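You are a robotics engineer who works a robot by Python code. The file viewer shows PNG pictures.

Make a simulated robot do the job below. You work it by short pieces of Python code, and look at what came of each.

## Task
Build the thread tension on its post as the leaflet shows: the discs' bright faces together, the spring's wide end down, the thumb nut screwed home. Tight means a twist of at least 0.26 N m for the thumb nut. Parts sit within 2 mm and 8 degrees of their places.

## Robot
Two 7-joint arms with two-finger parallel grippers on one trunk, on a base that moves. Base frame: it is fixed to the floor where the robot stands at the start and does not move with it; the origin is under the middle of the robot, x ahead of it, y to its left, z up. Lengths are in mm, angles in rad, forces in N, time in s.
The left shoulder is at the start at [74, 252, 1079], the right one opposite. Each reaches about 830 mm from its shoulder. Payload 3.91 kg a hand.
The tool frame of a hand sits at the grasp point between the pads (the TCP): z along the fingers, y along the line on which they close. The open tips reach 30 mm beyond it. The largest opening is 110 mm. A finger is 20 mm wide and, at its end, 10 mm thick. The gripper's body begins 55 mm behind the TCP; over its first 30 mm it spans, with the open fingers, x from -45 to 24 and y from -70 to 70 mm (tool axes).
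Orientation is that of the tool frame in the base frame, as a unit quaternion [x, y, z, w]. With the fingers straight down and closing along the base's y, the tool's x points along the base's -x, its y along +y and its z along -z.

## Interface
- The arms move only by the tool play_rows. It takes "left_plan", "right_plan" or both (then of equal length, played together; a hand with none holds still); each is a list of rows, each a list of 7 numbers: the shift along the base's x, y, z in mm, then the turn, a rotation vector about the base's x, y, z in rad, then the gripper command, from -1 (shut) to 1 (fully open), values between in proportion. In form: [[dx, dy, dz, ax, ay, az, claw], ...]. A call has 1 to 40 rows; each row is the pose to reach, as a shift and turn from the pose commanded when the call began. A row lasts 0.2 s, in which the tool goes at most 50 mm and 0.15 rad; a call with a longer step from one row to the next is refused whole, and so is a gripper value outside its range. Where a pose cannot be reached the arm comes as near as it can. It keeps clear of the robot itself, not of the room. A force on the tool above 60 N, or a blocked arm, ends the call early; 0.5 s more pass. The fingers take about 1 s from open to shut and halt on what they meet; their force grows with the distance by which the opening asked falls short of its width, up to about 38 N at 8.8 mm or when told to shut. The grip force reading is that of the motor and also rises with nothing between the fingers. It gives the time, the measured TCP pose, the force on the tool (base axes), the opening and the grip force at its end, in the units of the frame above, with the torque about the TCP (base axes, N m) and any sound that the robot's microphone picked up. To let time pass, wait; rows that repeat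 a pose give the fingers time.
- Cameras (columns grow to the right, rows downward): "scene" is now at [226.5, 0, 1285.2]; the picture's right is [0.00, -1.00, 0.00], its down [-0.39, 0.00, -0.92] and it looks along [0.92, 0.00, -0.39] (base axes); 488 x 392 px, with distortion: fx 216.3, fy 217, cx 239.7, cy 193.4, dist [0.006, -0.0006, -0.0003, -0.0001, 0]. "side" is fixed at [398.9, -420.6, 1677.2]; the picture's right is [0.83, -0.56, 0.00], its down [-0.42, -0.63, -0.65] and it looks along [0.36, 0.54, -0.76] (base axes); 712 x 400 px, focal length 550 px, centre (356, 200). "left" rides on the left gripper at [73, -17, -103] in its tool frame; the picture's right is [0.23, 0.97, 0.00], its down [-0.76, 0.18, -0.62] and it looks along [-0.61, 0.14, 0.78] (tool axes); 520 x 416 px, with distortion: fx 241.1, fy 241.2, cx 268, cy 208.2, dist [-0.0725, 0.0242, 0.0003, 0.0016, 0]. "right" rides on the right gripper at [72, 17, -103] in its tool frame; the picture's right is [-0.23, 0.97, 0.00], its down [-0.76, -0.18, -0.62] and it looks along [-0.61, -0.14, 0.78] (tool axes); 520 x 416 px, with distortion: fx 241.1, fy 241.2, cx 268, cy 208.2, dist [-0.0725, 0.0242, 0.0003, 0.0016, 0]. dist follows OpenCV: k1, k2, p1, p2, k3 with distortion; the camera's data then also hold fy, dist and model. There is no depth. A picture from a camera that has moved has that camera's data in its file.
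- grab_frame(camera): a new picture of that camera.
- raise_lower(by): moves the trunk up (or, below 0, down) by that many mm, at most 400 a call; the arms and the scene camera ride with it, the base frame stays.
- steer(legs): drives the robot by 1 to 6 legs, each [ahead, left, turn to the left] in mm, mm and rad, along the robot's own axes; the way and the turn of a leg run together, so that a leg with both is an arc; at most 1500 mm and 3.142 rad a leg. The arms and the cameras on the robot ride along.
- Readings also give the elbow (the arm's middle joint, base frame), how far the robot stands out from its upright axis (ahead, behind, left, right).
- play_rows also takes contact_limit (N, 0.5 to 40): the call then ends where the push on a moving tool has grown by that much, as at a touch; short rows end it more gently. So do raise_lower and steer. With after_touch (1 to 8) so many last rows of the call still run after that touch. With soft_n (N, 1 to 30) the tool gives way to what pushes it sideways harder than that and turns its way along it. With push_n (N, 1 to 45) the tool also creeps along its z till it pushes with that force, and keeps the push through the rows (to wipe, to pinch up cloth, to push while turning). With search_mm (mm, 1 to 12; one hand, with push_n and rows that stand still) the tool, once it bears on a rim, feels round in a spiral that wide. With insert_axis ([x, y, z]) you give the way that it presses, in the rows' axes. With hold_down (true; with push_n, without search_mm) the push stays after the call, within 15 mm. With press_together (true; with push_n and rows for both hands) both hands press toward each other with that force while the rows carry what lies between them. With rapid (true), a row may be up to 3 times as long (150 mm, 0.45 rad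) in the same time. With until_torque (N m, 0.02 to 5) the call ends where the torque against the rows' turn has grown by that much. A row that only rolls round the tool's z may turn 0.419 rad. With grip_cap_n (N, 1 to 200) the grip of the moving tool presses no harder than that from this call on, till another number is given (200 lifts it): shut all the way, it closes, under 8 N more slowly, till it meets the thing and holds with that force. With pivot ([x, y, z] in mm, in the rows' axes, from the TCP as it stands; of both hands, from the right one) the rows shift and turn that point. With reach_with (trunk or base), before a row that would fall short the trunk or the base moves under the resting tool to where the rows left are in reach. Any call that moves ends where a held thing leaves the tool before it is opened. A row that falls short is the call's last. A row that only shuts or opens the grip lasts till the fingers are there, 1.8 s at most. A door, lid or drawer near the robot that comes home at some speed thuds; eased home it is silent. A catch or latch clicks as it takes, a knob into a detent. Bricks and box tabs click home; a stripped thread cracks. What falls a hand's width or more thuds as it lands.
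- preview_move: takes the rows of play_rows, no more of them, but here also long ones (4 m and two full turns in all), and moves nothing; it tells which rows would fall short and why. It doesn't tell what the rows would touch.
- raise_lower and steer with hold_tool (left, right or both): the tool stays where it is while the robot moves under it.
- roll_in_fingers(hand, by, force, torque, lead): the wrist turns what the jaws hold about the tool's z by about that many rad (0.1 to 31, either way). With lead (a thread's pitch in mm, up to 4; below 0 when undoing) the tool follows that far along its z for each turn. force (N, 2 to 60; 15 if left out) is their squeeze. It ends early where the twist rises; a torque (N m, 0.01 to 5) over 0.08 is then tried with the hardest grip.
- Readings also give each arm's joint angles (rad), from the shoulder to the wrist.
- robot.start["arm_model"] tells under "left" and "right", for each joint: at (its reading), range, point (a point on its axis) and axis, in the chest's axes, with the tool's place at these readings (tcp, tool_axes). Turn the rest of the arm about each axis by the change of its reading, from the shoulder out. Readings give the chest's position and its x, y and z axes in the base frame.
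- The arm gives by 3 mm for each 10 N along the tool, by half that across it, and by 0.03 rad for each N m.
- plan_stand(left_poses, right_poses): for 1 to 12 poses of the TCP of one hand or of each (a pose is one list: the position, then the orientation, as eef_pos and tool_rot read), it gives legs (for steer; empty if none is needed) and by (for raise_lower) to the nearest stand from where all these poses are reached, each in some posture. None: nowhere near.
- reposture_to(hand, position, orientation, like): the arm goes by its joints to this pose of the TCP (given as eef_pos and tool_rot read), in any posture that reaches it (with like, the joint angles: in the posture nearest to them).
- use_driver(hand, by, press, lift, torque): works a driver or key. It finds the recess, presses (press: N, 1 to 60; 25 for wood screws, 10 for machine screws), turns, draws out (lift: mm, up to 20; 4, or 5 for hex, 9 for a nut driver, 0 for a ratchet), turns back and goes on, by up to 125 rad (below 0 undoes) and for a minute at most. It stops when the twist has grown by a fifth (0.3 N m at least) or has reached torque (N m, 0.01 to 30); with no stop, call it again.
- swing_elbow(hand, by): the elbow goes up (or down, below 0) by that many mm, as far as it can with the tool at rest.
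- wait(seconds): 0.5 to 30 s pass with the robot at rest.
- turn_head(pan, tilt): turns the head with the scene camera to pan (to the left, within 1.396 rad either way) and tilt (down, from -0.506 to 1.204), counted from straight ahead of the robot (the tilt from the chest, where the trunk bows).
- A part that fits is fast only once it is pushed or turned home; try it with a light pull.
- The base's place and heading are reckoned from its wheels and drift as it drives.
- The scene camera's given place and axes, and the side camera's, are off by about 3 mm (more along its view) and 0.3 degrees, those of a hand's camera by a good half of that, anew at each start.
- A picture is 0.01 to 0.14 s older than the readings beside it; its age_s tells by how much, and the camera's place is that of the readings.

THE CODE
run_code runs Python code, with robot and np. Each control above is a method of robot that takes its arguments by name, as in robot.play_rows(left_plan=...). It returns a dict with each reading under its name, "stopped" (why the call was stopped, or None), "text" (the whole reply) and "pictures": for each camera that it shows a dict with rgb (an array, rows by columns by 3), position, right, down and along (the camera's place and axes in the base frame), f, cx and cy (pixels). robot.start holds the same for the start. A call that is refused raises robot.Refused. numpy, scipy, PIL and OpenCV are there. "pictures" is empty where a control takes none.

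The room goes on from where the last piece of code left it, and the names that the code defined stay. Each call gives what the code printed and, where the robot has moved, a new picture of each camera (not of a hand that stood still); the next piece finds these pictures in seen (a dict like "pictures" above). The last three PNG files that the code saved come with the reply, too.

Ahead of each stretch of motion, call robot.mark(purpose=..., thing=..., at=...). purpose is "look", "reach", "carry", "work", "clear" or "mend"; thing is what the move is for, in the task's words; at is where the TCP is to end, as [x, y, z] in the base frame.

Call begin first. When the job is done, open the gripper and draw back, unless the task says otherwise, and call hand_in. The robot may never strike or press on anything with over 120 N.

Request:
begin()

```text
The code runs in /workdir/runs/start0.
t: 0.0
left_eef_pos: [458.0, 404.1, 1170.2]
left_tool_rot: [0.0, 1.0, 0.0, 0.0]
left_wrist_force: [-0.5, -0.1, -0.1]
left_wrist_torque: [-0.05, 0.01, -0.02]
left_opening: 110.1
left_finger_force: 0.0
left_joint angles: [0.173, 2.246, 0.707, 1.548, 2.203, -1.782, 0.408]
left_elbow: [175.9, 495.9, 1279.5]
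right_eef_pos: [363.6, -22.9, 1229.9]
right_tool_rot: [-0.001, 1.0, 0.0, 0.001]
right_wrist_force: [-0.2, 0.2, -0.5]
right_wrist_torque: [0.03, -0.01, 0.0]
right_opening: 109.9
right_finger_force: 0.0
right_joint angles: [2.707, 0.211, -1.203, 1.538, -0.944, 2.011, -1.559]
right_elbow: [339.4, -294.0, 1272.5]
trunk travel left (down, up): [-343.0, 171.0]
robot x, y, heading: [3.0, -1.7, -0.001]
stands out: [507.0, 308.0, 577.0, 365.0]
chest position: [57.7, -0.1, 1088.7]
chest axes: [[0.8555, 0.0, -0.5179], [0.0, 1.0, 0.0], [0.5179, 0.0, 0.8555]]
head pan, tilt: [0.0, 0.398]
at 0 s; pictures: scene, right, left, side
```

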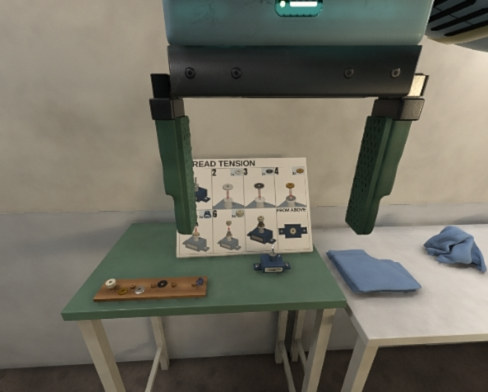

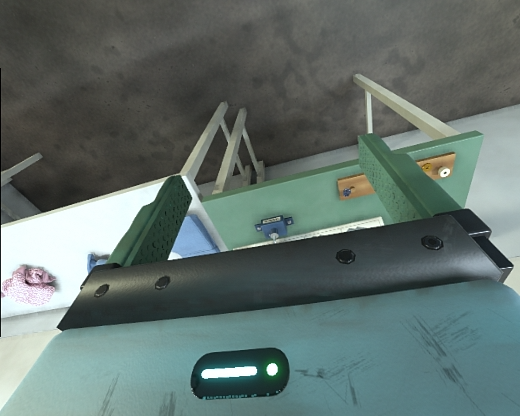

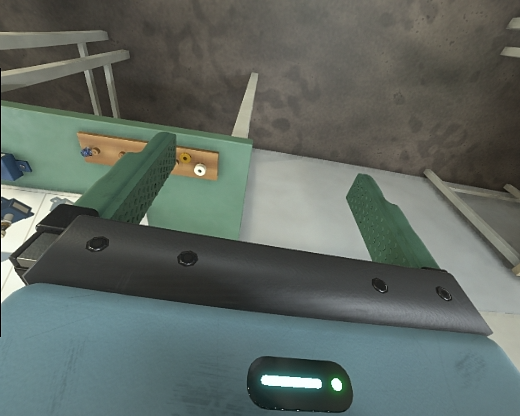

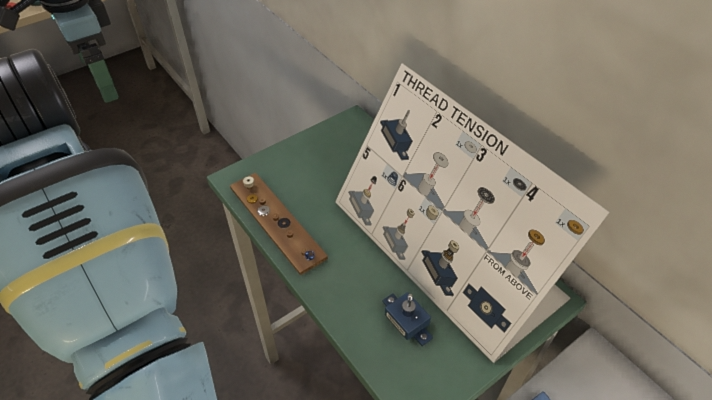

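```python
from PIL import Image
import cv2, os
print(robot.start.keys())
P=robot.start['pictures']
for k,v in P.items():
    print(k,{a:b for a,b in v.items() if a!='rgb'}, v['rgb'].shape)
def crop(img,box,s,name):
    im=Image.fromarray(img).crop(box)
    im=im.resize((im.width*s,im.height*s),Image.BICUBIC); im.save(name)
crop(P['side']['rgb'],(330,55,620,370),4,'a.png')
crop(P['side']['rgb'],(220,165,340,285),9,'b.png')
crop(P['scene']['rgb'],(80,150,330,320),5,'c.png')
print(robot.start['arm_model'])
```

```text
dict_keys(['stopped', 'text', 't', 'left_eef_pos', 'left_tool_rot', 'left_wrist_force', 'left_wrist_torque', 'left_opening', 'left_finger_force', 'left_joint angles', 'left_elbow', 'right_eef_pos', 'right_tool_rot', 'right_wrist_force', 'right_wrist_torque', 'right_opening', 'right_finger_force', 'right_joint angles', 'right_elbow', 'trunk travel left (down, up)', 'robot x, y, heading', 'stands out', 'chest position', 'chest axes', 'head pan, tilt', 'pictures', 'arm_model'])
scene {'position': array([ 226.5,    0. , 1285.2]), 'right': array([ 0., -1.,  0.]), 'down': array([-0.3872,  0.    , -0.922 ]), 'along': array([ 0.922 ,  0.    , -0.3872]), 'f': 216.3, 'cx': 239.7, 'cy': 193.4, 'fy': 217.0, 'dist': array([ 0.006 , -0.0006, -0.0003, -0.0001,  0.    ]), 'model': 'radial', 'age_s': 0.034} (392, 488, 3)
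right {'position': array([ 291.9,   -6.7, 1333. ]), 'right': array([0.2271, 0.9739, 0.001 ]), 'down': array([ 0.7609, -0.178 ,  0.624 ]), 'along': array([ 0.6078, -0.141 , -0.7814]), 'f': 241.1, 'cx': 268.0, 'cy': 208.2, 'fy': 241.2, 'dist': array([-0.0725,  0.0242,  0.0003,  0.0016,  0.    ]), 'model': 'radial', 'age_s': 0.026} (416, 520, 3)
left {'position': array([ 386.7,  386.3, 1274.1]), 'right': array([-2.304e-01,  9.731e-01, -7.000e-04]), 'down': array([0.7606, 0.1805, 0.6237]), 'along': array([ 0.607 ,  0.1431, -0.7817]), 'f': 241.1, 'cx': 268.0, 'cy': 208.2, 'fy': 241.2, 'dist': array([-0.0725,  0.0242,  0.0003,  0.0016,  0.    ]), 'model': 'radial', 'age_s': 0.028} (416, 520, 3)
side {'position': array([ 398.9, -420.6, 1677.2]), 'right': array([ 0.8311, -0.5562,  0.    ]), 'down': array([-0.421 , -0.6291, -0.6534]), 'along': array([ 0.3634,  0.543 , -0.757 ]), 'f': 549.5, 'cx': 356.0, 'cy': 200.0, 'age_s': 0.017} (400, 712, 3)
{'left': {'at': [0.17296, 2.24641, 0.70721, 1.54776, 2.20313, -1.78198, 0.40911], 'range': [[-1.15192, 2.96706], [-0.40143, 2.56563], [-2.56563, 2.56563], [0.03491, 2.51327], [-2.86234, 2.86234], [-2.00713, 2.00713], [-3.00197, 3.00197]], 'point': [[20.0, 182.0, 0.0], [20.0, 252.0, 0.0], [9.3, 329.9, 61.5], [4.0, 499.5, 223.9], [65.1, 485.0, 305.3], [202.8, 403.9, 439.9], [231.3, 403.9, 392.9]], 'axis': [[0.0, -1.0, 0.0], [0.9851, 0.0, 0.1721], [0.1076, -0.7803, -0.6161], [0.7421, 0.4754, -0.4725], [-0.6589, 0.3882, -0.6443], [-0.3395, -0.9178, -0.2058], [-0.5183, -0.0001, 0.8552]], 'slides': [False, False, False, False, False, False, False], 'tcp': [301.2, 403.9, 277.4], 'tool_axes': [[-0.8552, -0.0009, -0.5183], [-0.0008, 1.0, -0.0004], [0.5183, 0.0001, -0.8552]]}, 'right': {'at': [2.70666, 0.21153, -1.20306, 1.53764, -0.9444, 2.00992,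 -1.55928], 'range': [[-1.15192, 2.96706], [-0.40143, 2.56563], [-2.56563, 2.56563], [0.03491, 2.51327], [-2.86234, 2.86234], [-2.00713, 2.00713], [-3.00197, 3.00197]], 'point': [[20.0, -182.0, 0.0], [20.0, -252.0, 0.0], [61.1, -273.0, 88.5], [149.8, -294.5, 305.0], [139.8, -212.7, 366.4], [91.8, -23.7, 441.3], [120.4, -23.7, 394.3]], 'axis': [[0.0, -1.0, 0.0], [0.9069, 0.0, -0.4214], [0.412, -0.2099, 0.8867], [-0.878, -0.3515, 0.3248], [-0.2297, 0.9049, 0.3584], [-0.8549, -0.0115, -0.5187], [0.5187, 0.0004, -0.8549]], 'slides': [False, False, False, False, False, False, False], 'tcp': [190.4, -23.6, 278.9], 'tool_axes': [[-0.8549, -0.0001, -0.5187], [-0.0003, 1.0, 0.0003], [0.5187, 0.0004, -0.8549]]}}
at 0 s; pictures: a.png, b.png, c.png
```

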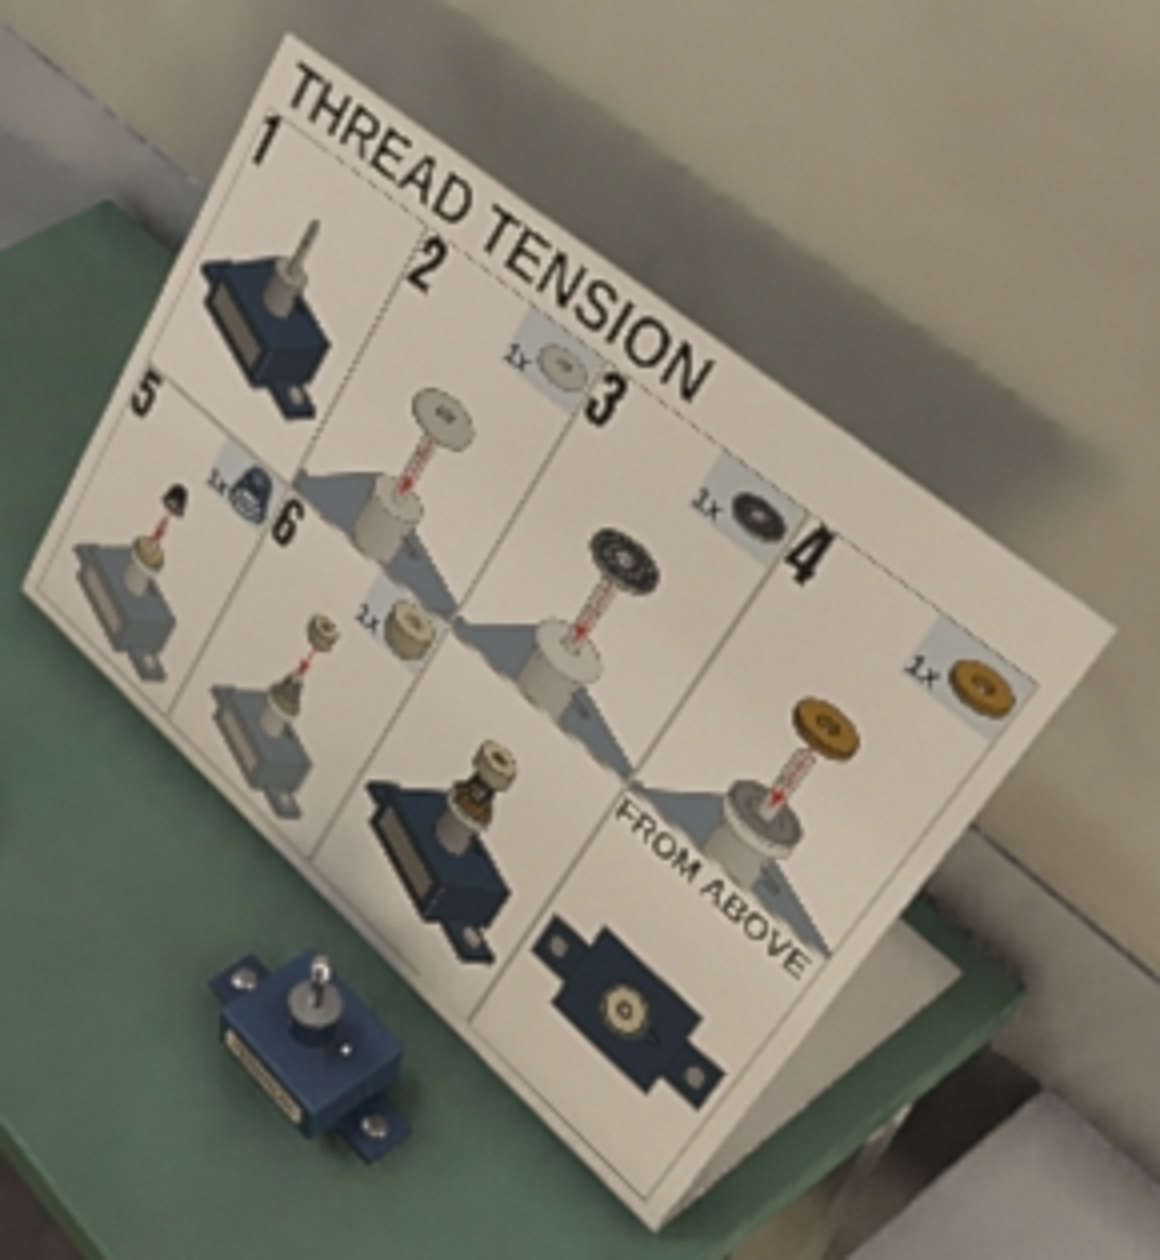

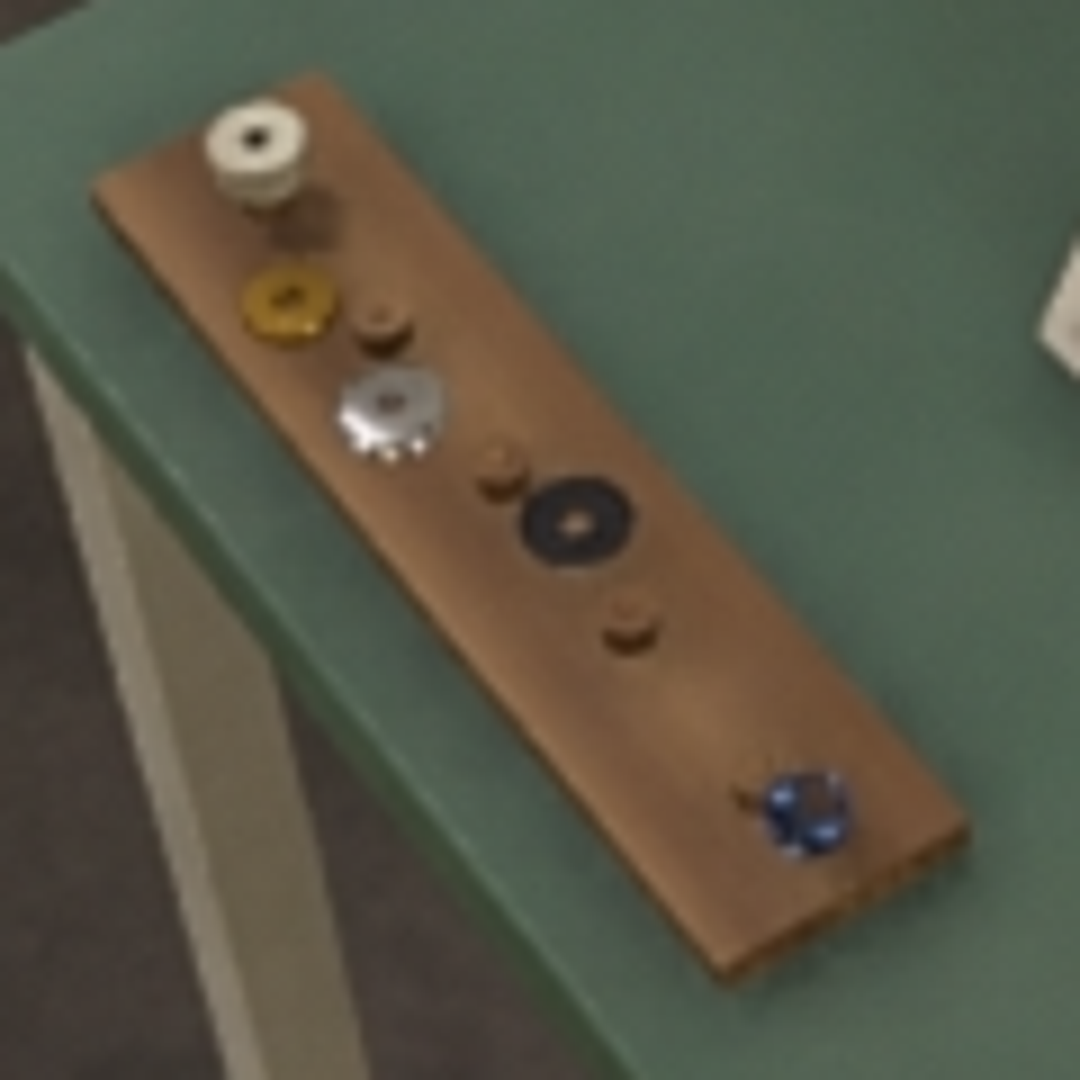

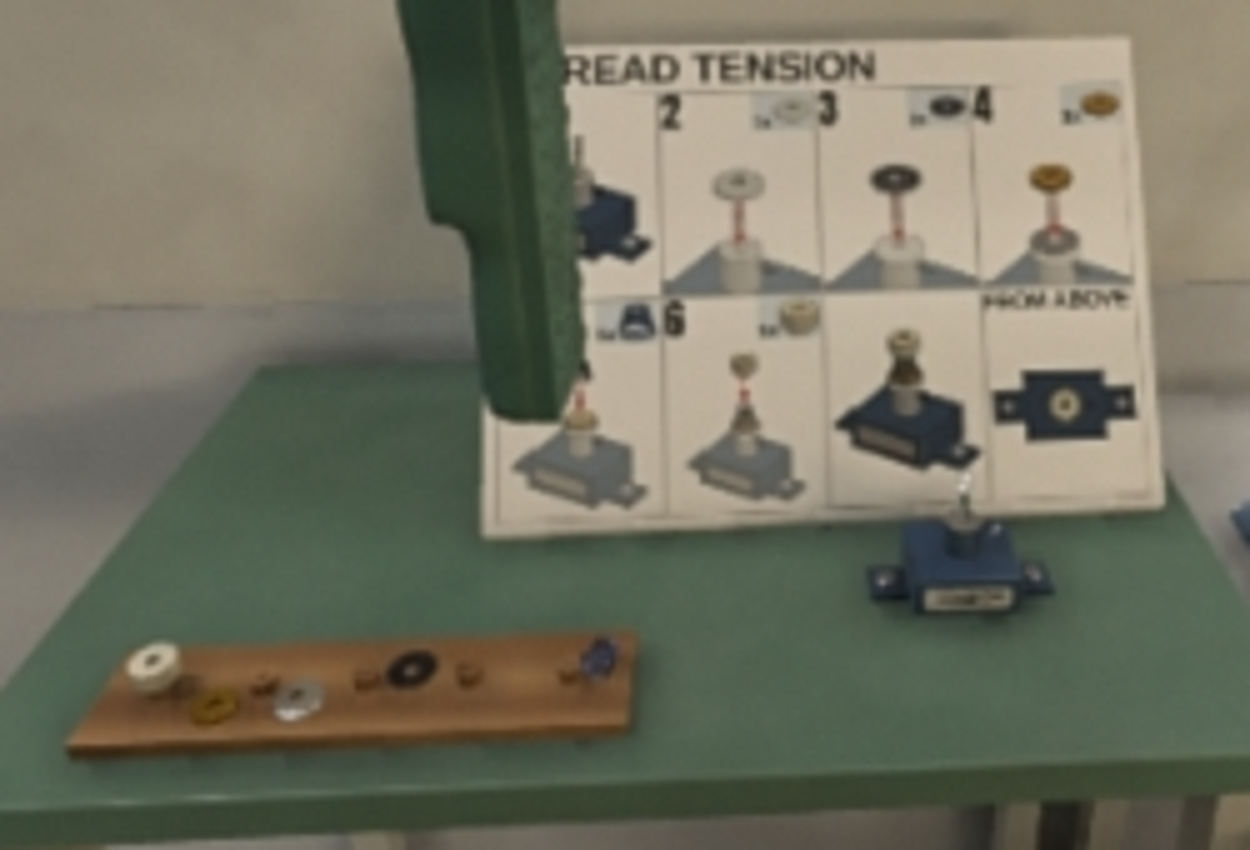

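```python
def K(c): return np.array([[c['f'],0,c['cx']],[0,c.get('fy',c['f']),c['cy']],[0,0,1]])
def D(c): return np.array(c.get('dist',np.zeros(5)),float)
def Rm(c): return np.array([c['right'],c['down'],c['along']],float)
def ray(c,uv):
    p=cv2.undistortPointsIter(np.array([[uv]],float),K(c),D(c),None,None,(3,100,1e-9))[0,0]
    d=Rm(c).T@np.array([p[0],p[1],1]); return np.array(c['position'],float),d/np.linalg.norm(d)
def proj(c,X):
    X=np.atleast_2d(np.array(X,float)); Xc=(X-c['position'])@Rm(c).T
    return cv2.projectPoints(Xc,np.zeros(3),np.zeros(3),K(c),D(c))[0][:,0]
def tri(obs):
    A=np.zeros((3,3));b=np.zeros(3)
    for c,uv in obs:
        o,d=ray(c,uv);M=np.eye(3)-np.outer(d,d);A+=M;b+=M@o
    X=np.linalg.solve(A,b)
    return X.round(1),[ (proj(c,X)[0]-uv).round(1).tolist() for c,uv in obs]
def onz(c,uv,z):
    o,d=ray(c,uv);return o+d*(z-o[2])/d[2]
def avg(cam,n=8):
    fs=[robot.grab_frame(camera=cam)['pictures'][cam] for i in range(n)]
    c=dict(fs[-1]); c['rgb']=np.mean([f['rgb'].astype(float) for f in fs],0).round().astype(np.uint8); return c
def un(box,s,xy): return (box[0]+(xy[0]+.5)/s-.5, box[1]+(xy[1]+.5)/s-.5)
sc,sd=P['scene'],P['side']
A=lambda *p:un((330,55),4,p);B=lambda *p:un((220,165),9,p);C=lambda *p:un((80,150),5,p)
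for n,a,b in [('nut',B(256,139),C(153,660)),('yel',B(288,296),C(214,704)),('bright',B(391,403),C(298,695)),('dark',B(577,522),C(411,668)),('spring',B(812,808),C(600,656)),('post',A(321,962),C(965,480)),('boss',A(315,1003),C(962,517)),
 ('bc1',B(92,190),C(68,747)),('bc2',B(725,970),C(630,724)),('bc3',B(968,825),C(636,633)),('tabc',(208,178),(62,314)),('leafBL',A(22,592),C(483,538)),('leafBR',A(655,1232),C(1165,506)),('leafTR',A(1116,630),C(1128,38)),
 ('peg1',B(382,318),C(264,681)),('peg2',B(503,460),C(366,675)),('peg3',B(630,612),C(469,670)),('peg4',B(765,775),C(570,672)),('scr1',A(243,980),C(884,580)),('scr2',A(374,1126),C(1035,574))]:
    print(n,tri([(sd,a),(sc,b)]))
sd2=avg('side',12); sc2=avg('scene',12)
crop(sd2['rgb'],(285,230,335,280),20,'a.png')
crop(sc2['rgb'],(180,265,220,300),24,'b.png')
crop(P['left']['rgb'],(70,125,230,190),8,'c.png')
```

```text
nut (array([634.1, 317.1, 878.5]), [[-0.2, -0.7], [0.5, 0.4]])
yel (array([623.8, 286.2, 861. ]), [[-0.1, -0.5], [0.3, 0.3]])
bright (array([628.6, 246.9, 861.1]), [[-0.2, -0.8], [0.5, 0.4]])
dark (array([646.6, 197.2, 859.9]), [[-0.2, -0.9], [0.5, 0.5]])
spring (array([648. , 101.1, 866.8]), [[-0.0, -0.7], [0.3, 0.4]])
post (array([722.1, -90.9, 921.2]), [[0.0, 0.1], [-0.0, -0.0]])
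boss (array([720.8, -91.8, 895.6]), [[0.0, -1.1], [0.5, 0.5]])
bc1 (array([603.2, 345.1, 855.4]), [[-0.3, -0.9], [0.6, 0.5]])
bc2 (array([616.6,  82.7, 856.2]), [[-0.0, -0.0], [0.0, 0.0]])
bc3 (array([675.6,  87.3, 855.5]), [[-0.0, -0.7], [0.3, 0.4]])
tabc (array([578.9, 406.2, 837.4]), [[-0.2, -0.6], [0.5, 0.3]])
leafBL (array([758.7, 192. , 850.3]), [[-0.2, -0.9], [0.4, 0.4]])
leafBR (array([ 786.9, -231.1,  853. ]), [[0.1, -0.6], [0.2, 0.2]])
leafTR (array([ 936.8, -219.6, 1115.6]), [[-0.2, -1.6], [0.5, 0.4]])
peg1 (array([637.7, 268.2, 861.6]), [[-0.1, -0.4], [0.2, 0.2]])
peg2 (array([640.6, 218. , 862.2]), [[-0.1, -0.5], [0.3, 0.3]])
peg3 (array([642.9, 166.8, 863. ]), [[-0.1, -0.5], [0.3, 0.3]])
peg4 (array([646.1, 117.3, 859.1]), [[-0.0, -0.1], [0.1, 0.1]])
scr1 (array([718.7, -48.7, 853.6]), [[0.0, -0.7], [0.3, 0.3]])
scr2 (array([ 721.3, -135.1,  856.4]), [[0.0, -0.2], [0.1, 0.1]])
at 0 s; pictures: a.png, b.png, c.png
```

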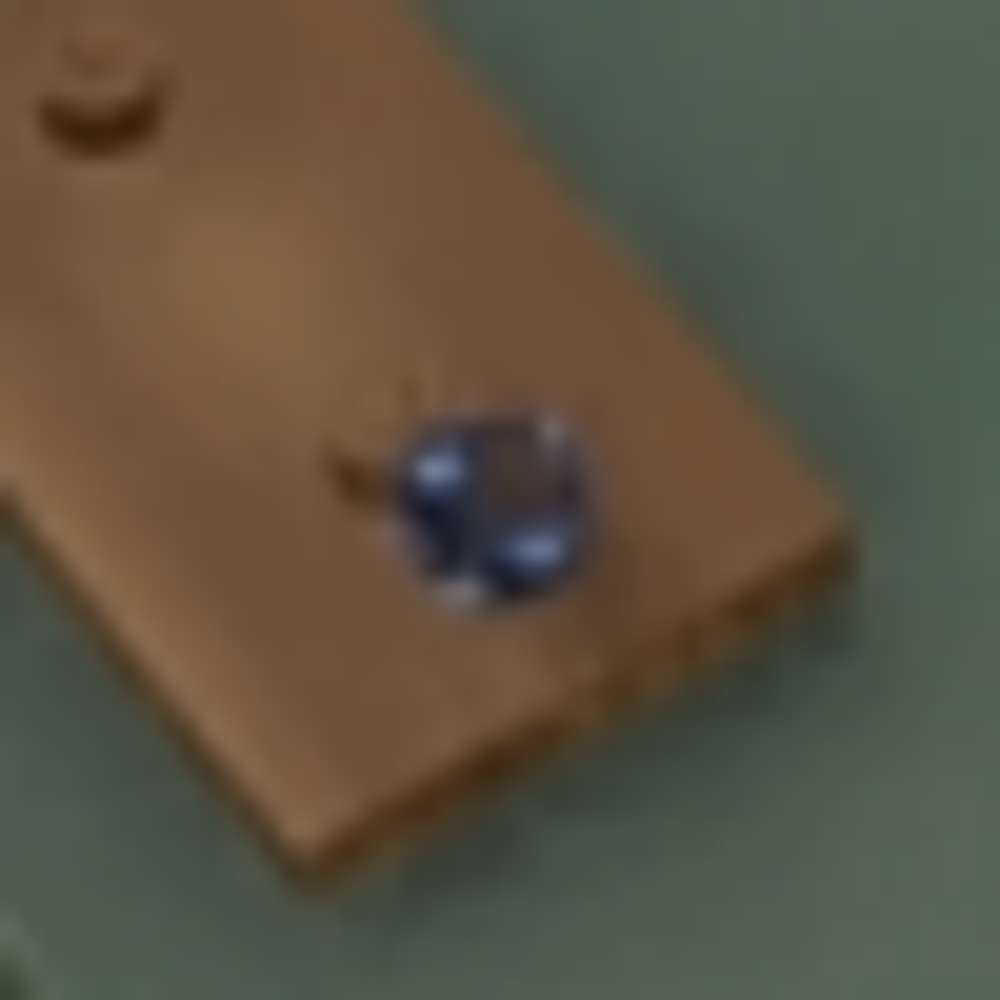

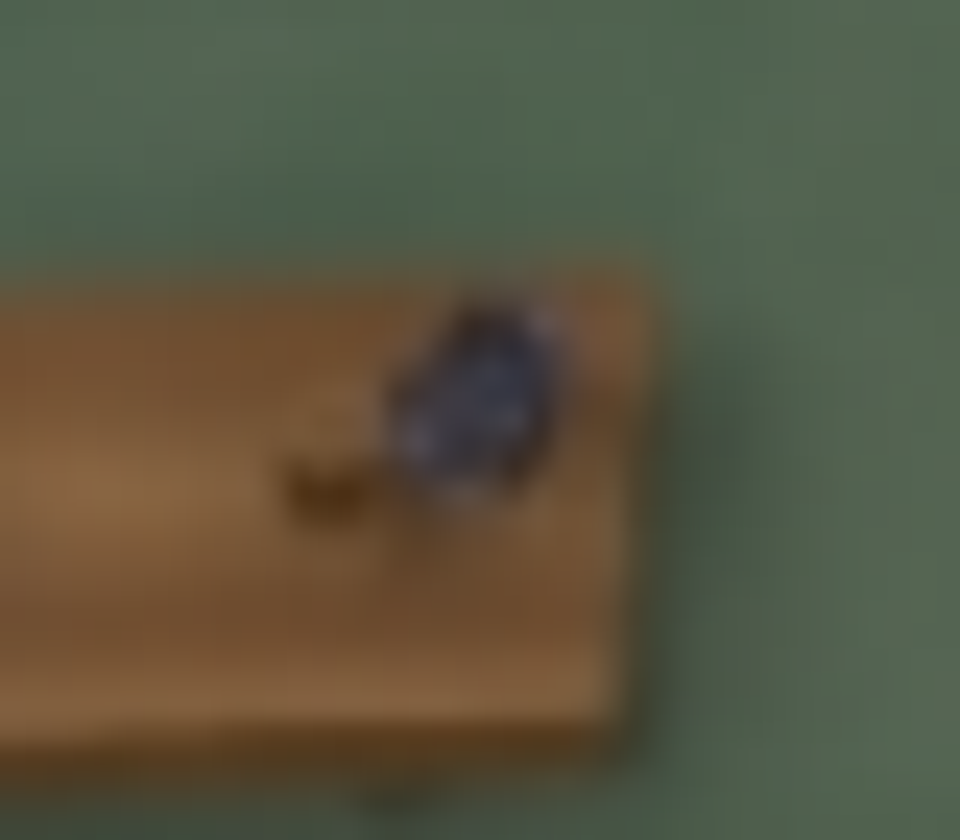

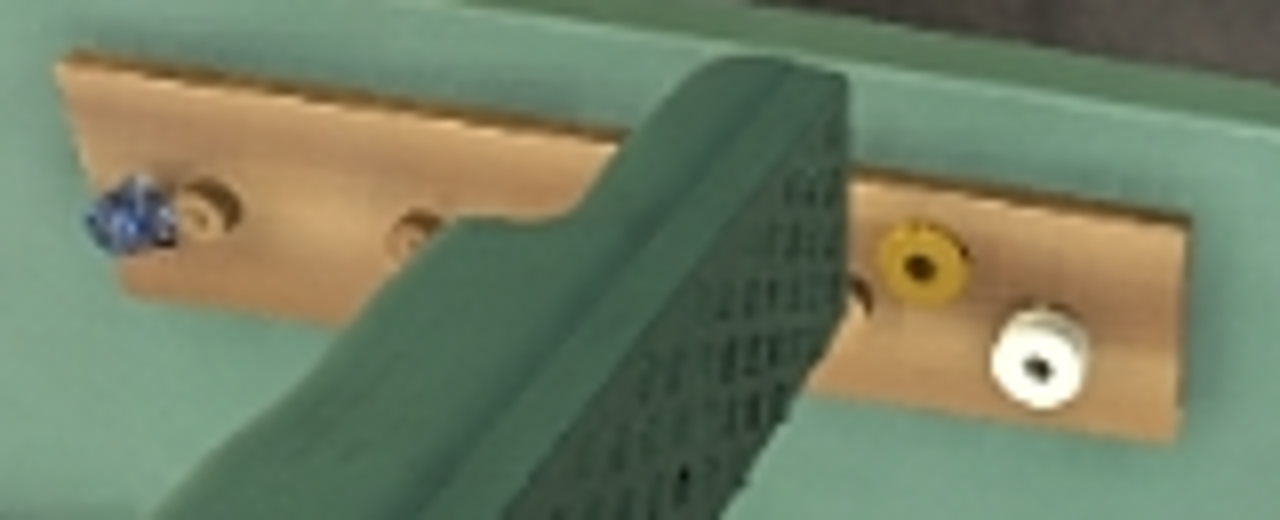

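```python
from scipy.spatial.transform import Rotation as Ro, Slerp
DOWN=Ro.from_quat([0,1,0,0])
def ori(yaw): return Ro.from_euler('z',yaw,degrees=True)*DOWN
def pose(p,R): return list(map(float,p))+R.as_quat().tolist()
print(onz(sd,(205,131),0),onz(sd,(153,68),0),onz(sd,(271,361),0))
for yaw in (90,-90,0):
    ps=[pose([628,247,886],ori(yaw)),pose([634,317,900],ori(yaw)),pose([634,317,990],ori(yaw)),pose([648,101,886],ori(yaw)),pose([721,-91,925],ori(yaw)),pose([721,-91,1000],ori(yaw))]
    for h in('left','right'):
        try:
            r=robot.plan_stand(**{h+'_poses':ps}); print(yaw,h,r['text'])
        except Exception as e: print(yaw,h,e)
```

```text
[ 865.77046817 1504.80045151    0.        ] [ 839.13850466 2093.89907683    0.        ] [596.05613376 365.82074552   0.        ]
90 left legs: [[225.0, -75.0, 0.0]]
by: 0.0
90 right legs: [[225.0, 225.0, 0.0]]
by: 0.0
-90 left legs: [[225.0, -75.0, 0.0]]
by: 0.0
-90 right legs: [[225.0, 225.0, 0.0]]
by: 0.0
0 left legs: [[225.0, -75.0, 0.0]]
by: 0.0
0 right legs: [[225.0, 225.0, 0.0]]
by: 0.0
at 0 s; pictures: scene, side
```

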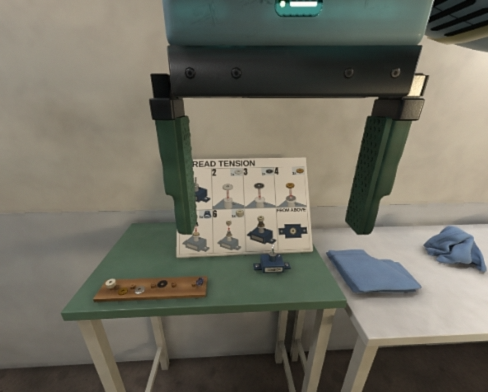

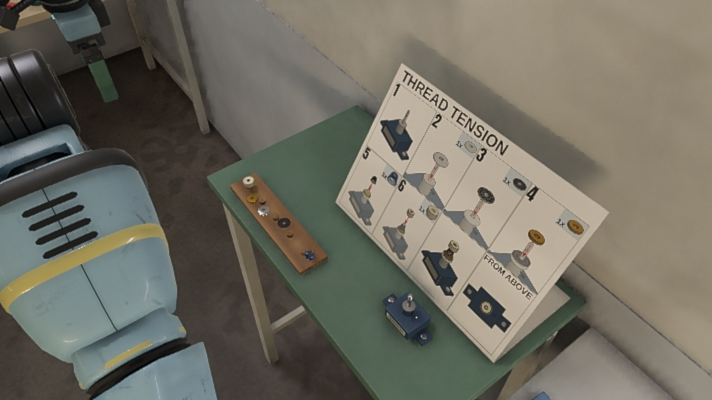

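```python
robot.mark(purpose='reach',thing='first disc (bright face up)',at=[564,202,1230])
r=robot.steer(legs=[[200,225,0]]); print(r['text']); S=r
```

```text
t: 3.0
left_eef_pos: [654.2, 629.2, 1172.0]
left_tool_rot: [0.0, 1.0, 0.0, 0.0]
left_wrist_force: [0.7, 0.0, -0.5]
left_wrist_torque: [0.0, -0.06, 0.0]
left_opening: 110.1
left_finger_force: 0.1
left_joint angles: [0.173, 2.246, 0.707, 1.548, 2.203, -1.782, 0.408]
left_elbow: [371.7, 723.2, 1278.9]
right_eef_pos: [559.9, 200.4, 1228.4]
right_tool_rot: [-0.001, 1.0, 0.0, 0.001]
right_wrist_force: [-0.4, -0.1, 0.4]
right_wrist_torque: [0.01, -0.01, -0.01]
right_opening: 109.9
right_finger_force: 0.0
right_joint angles: [2.707, 0.211, -1.203, 1.538, -0.944, 2.011, -1.559]
right_elbow: [542.7, -70.2, 1272.4]
trunk travel left (down, up): [-343.0, 171.0]
robot x, y, heading: [194.3, 227.0, -0.003]
stands out: [507.0, 308.0, 578.0, 365.0]
chest position: [252.8, 225.0, 1089.6]
chest axes: [[0.8554, 0.0003, -0.5181], [-0.0004, 1.0, -0.0002], [0.5181, 0.0004, 0.8554]]
head pan, tilt: [0.0, 0.398]
at 3 s; pictures: scene, right, left, side
```

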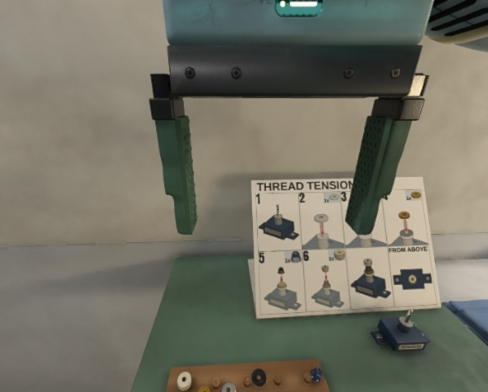

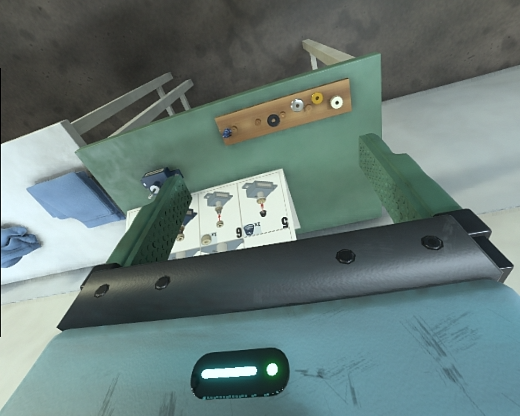

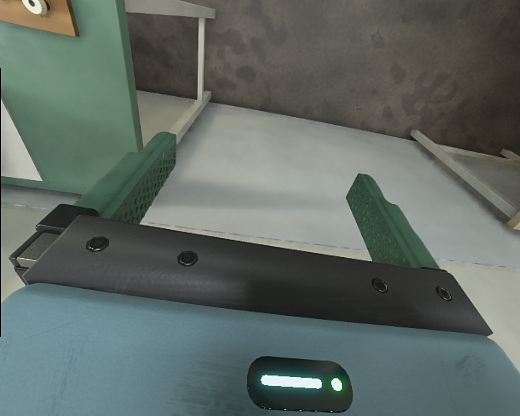

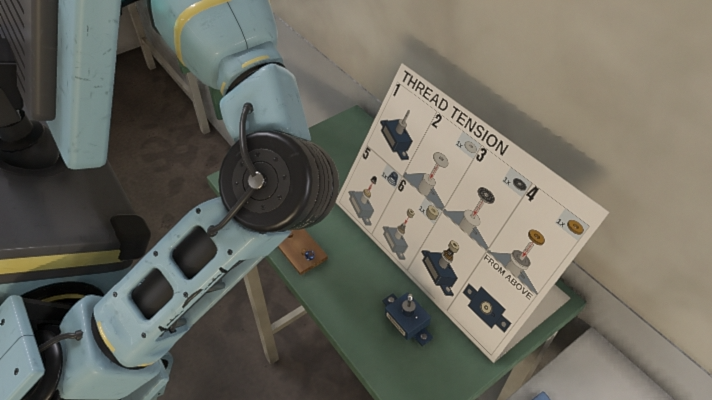

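```python
V={}
V['r0']=avg('right',6); V['sc1']=avg('scene',8)
print({a:b for a,b in V['r0'].items() if a!='rgb'})
crop(V['sc1']['rgb'],(245,170,445,360),6,'a.png')
crop(V['sc1']['rgb'],(160,352,340,392),8,'b.png')
crop(V['r0']['rgb'],(205,70,365,155),8,'c.png')
cp=np.array(S['right_eef_pos'],float); cR=Ro.from_quat(S['right_tool_rot']); cg=1.0
def g_of(mm): return float(np.clip(mm/55-1,-1,1))
def plan(wps,R=None,g=None,step=35,rstep=0.12,nmin=2,rspan=(0,1),gspan=(0,1),rnd=25):
    pts=[cp]+[np.array(w,float) for w in wps]
    # round corners
    path=[pts[0]]
    for i in range(1,len(pts)-1):
        a,b,c=pts[i-1],pts[i],pts[i+1]
        la,lc=np.linalg.norm(a-b),np.linalg.norm(c-b)
        p0=b+(a-b)/la*min(rnd,la/2);p1=b+(c-b)/lc*min(rnd,lc/2)
        for t in np.linspace(0,1,9): path.append((1-t)**2*p0+2*t*(1-t)*b+t*t*p1)
    path.append(pts[-1]); path=np.array(path)
    s=np.r_[0,np.cumsum(np.linalg.norm(np.diff(path,axis=0),axis=1)+1e-9)]
    R=cR if R is None else R; g=cg if g is None else g
    rv=(R*cR.inv()).as_rotvec()
    n=nmin
    while True:
        t=np.arange(1,n+1)/n; u=0.5*t+0.5*(3*t*t-2*t**3)
        Pp=np.stack([np.interp(u*s[-1],s,path[:,k]) for k in range(3)],1)-cp
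        ur=np.clip((t-rspan[0])/(rspan[1]-rspan[0]),0,1); ug=np.clip((t-gspan[0])/(gspan[1]-gspan[0]),0,1)
        rows=np.c_[Pp,ur[:,None]*rv,cg+(g-cg)*ug]
        d=np.diff(np.vstack([np.zeros(6),rows[:,:6]]),axis=0)
        if np.linalg.norm(d[:,:3],axis=1).max()<=step and np.linalg.norm(d[:,3:],axis=1).max()<=rstep: break
        n+=1
    return rows.tolist(),pts[-1],R,g
def show(r):
    print({k.replace('right_',''):(np.round(r[k],3).tolist() if not isinstance(r[k],(str,type(None))) else r[k]) for k in r if k.startswith('right_') or k in('t','stopped')})
    for l in r['text'].split('\n'):
        if not l.startswith(('left_','right_','t:','trunk','robot x','stands','chest','head')): print('  ',l)
def go(wps,R=None,g=None,kw={},**pk):
    global cp,cR,cg,S
    rows,p,R,g=plan(wps,R,g,**pk)
    r=robot.play_rows(right_plan=rows,**kw); S=r; show(r)
    cR=R;cg=g
    cp=p if not r['stopped'] else np.array(r['right_eef_pos'],float)
    return r
rows,_,_,_=plan([[628.6,246.9,950]],ori(-90),g_of(44),step=45,rstep=0.14)
print(len(rows),robot.preview_move(right_plan=rows)['text'])
```

```text
{'position': array([ 487.4,  218.6, 1332.4]), 'right': array([ 2.256e-01,  9.742e-01, -2.000e-04]), 'down': array([ 0.7615, -0.1762,  0.6237]), 'along': array([ 0.6076, -0.1408, -0.7816]), 'f': 241.1, 'cx': 268.0, 'cy': 208.2, 'fy': 241.2, 'dist': array([-0.0725,  0.0242,  0.0003,  0.0016,  0.    ]), 'model': 'radial', 'age_s': 0.036}
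12 every row is in reach
at 3 s; pictures: scene, side, a.png, b.png, c.png
```

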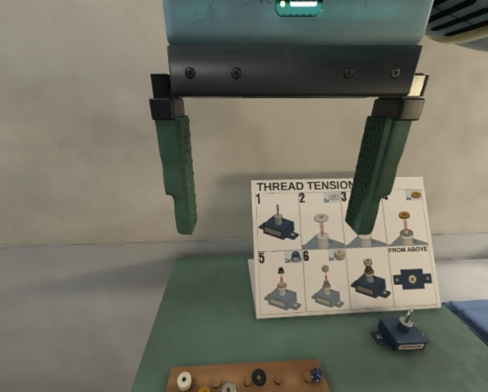

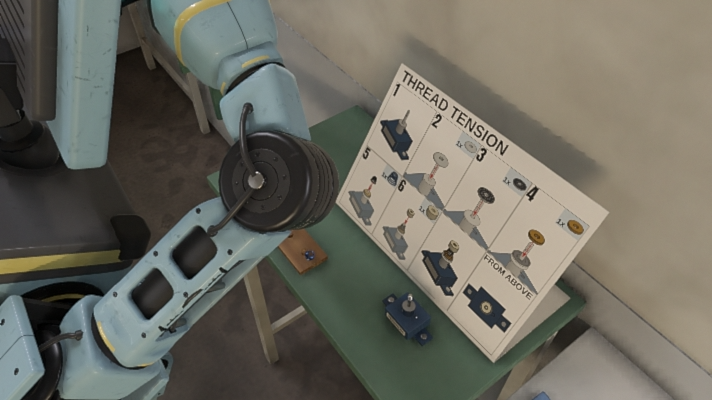

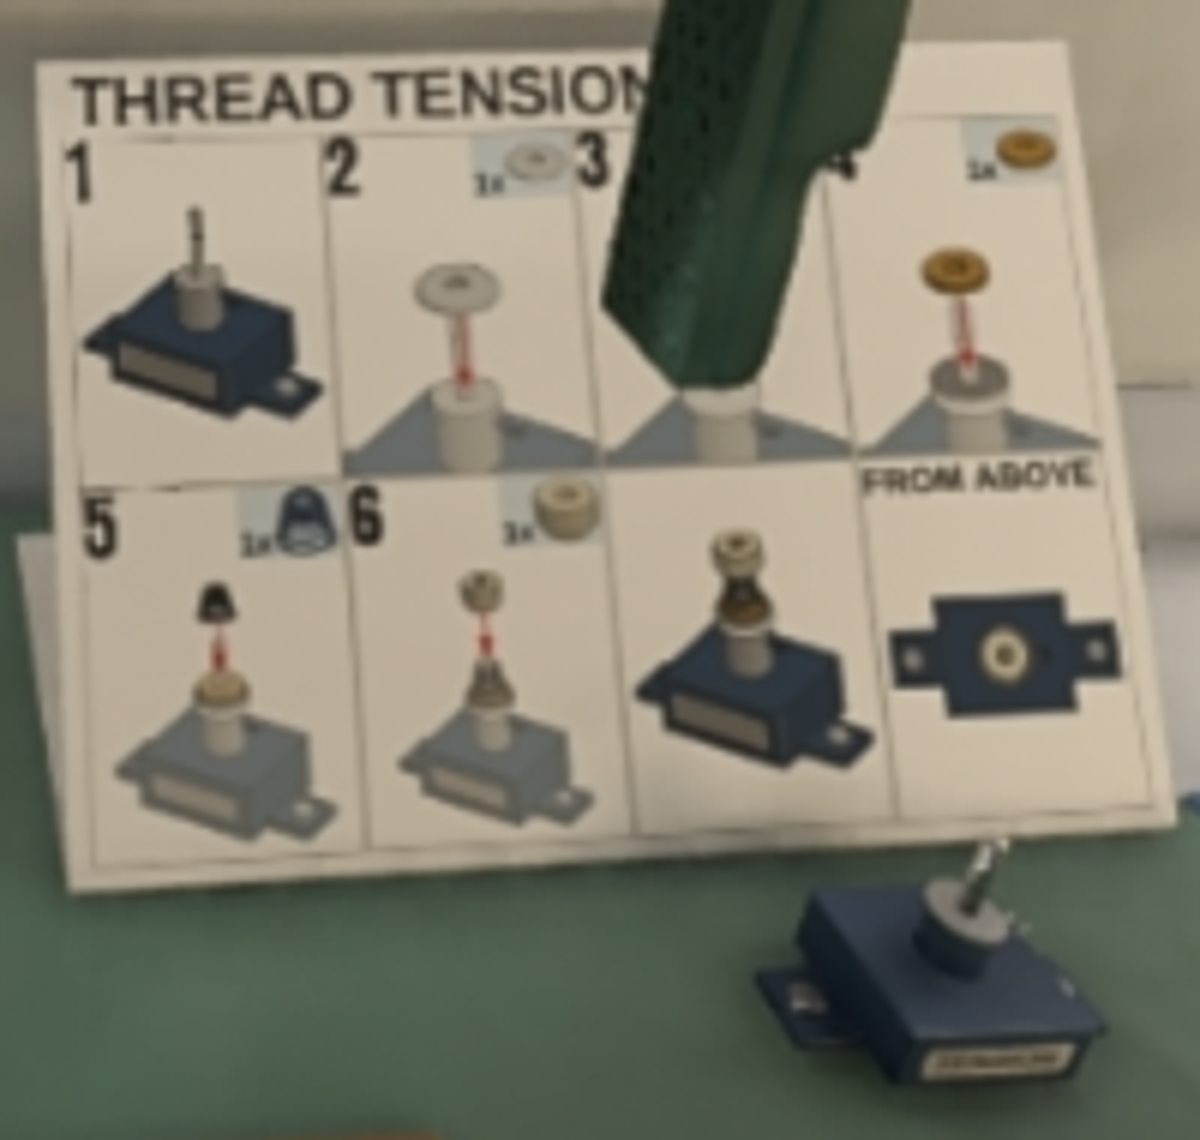

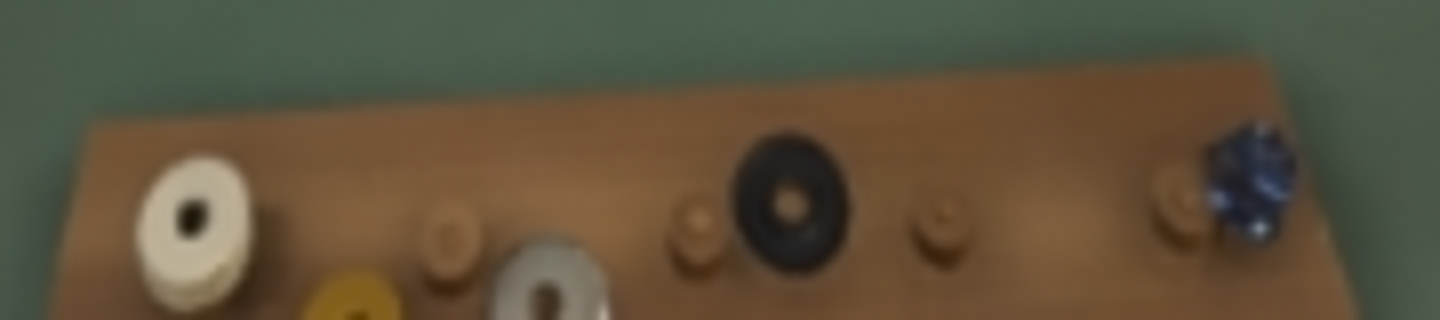

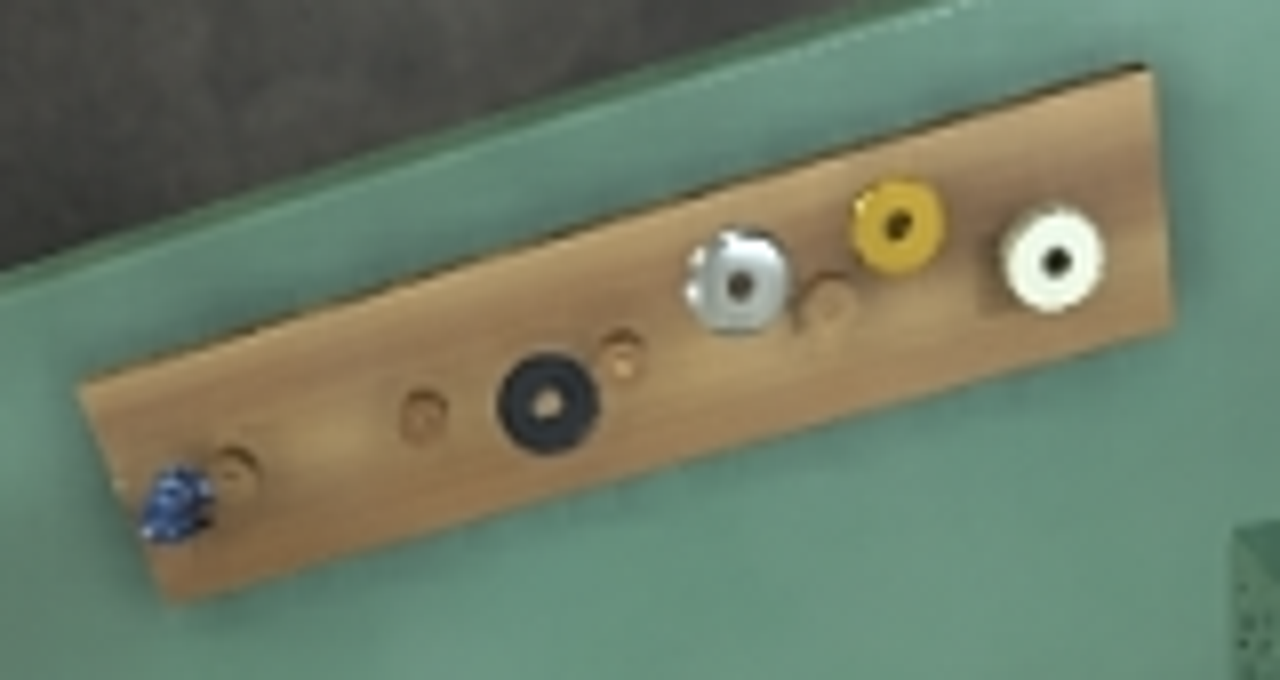

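```python
robot.mark(purpose='reach',thing='first disc (bright face up)',at=[628.6,246.9,945])
go([[628.6,246.9,945]],ori(-90),g_of(44),step=45,rstep=0.14)
V['r1']=avg('right',6); V['r1']['S']=S
print({a:b for a,b in V['r1'].items() if a not in('rgb','S')})
crop(V['r1']['rgb'],(130,0,430,300),4,'a.png')
```

```text
{'stopped': None, 't': 5.8, 'eef_pos': [628.5, 248.3, 946.5], 'tool_rot': [0.708, 0.706, 0.002, 0.001], 'wrist_force': [0.0, 0.0, 0.8], 'wrist_torque': [-0.02, -0.01, 0.01], 'opening': 43.9, 'finger_force': 0.1, 'joint angles': [2.463, 0.168, -1.773, 1.759, -1.26, 1.375, -0.04], 'elbow': [585.3, -55.4, 1187.4]}
   right joints allow a turn about the tool's z of: [3.316, -2.967]
{'position': array([ 644.7,  319.5, 1051.1]), 'right': array([ 0.9733, -0.2295,  0.0037]), 'down': array([-0.1819, -0.7616,  0.622 ]), 'along': array([-0.14  , -0.606 , -0.7831]), 'f': 241.1, 'cx': 268.0, 'cy': 208.2, 'fy': 241.2, 'dist': array([-0.0725,  0.0242,  0.0003,  0.0016,  0.    ]), 'model': 'radial', 'age_s': 0.04}
at 6 s; pictures: scene, right, side, a.png
```

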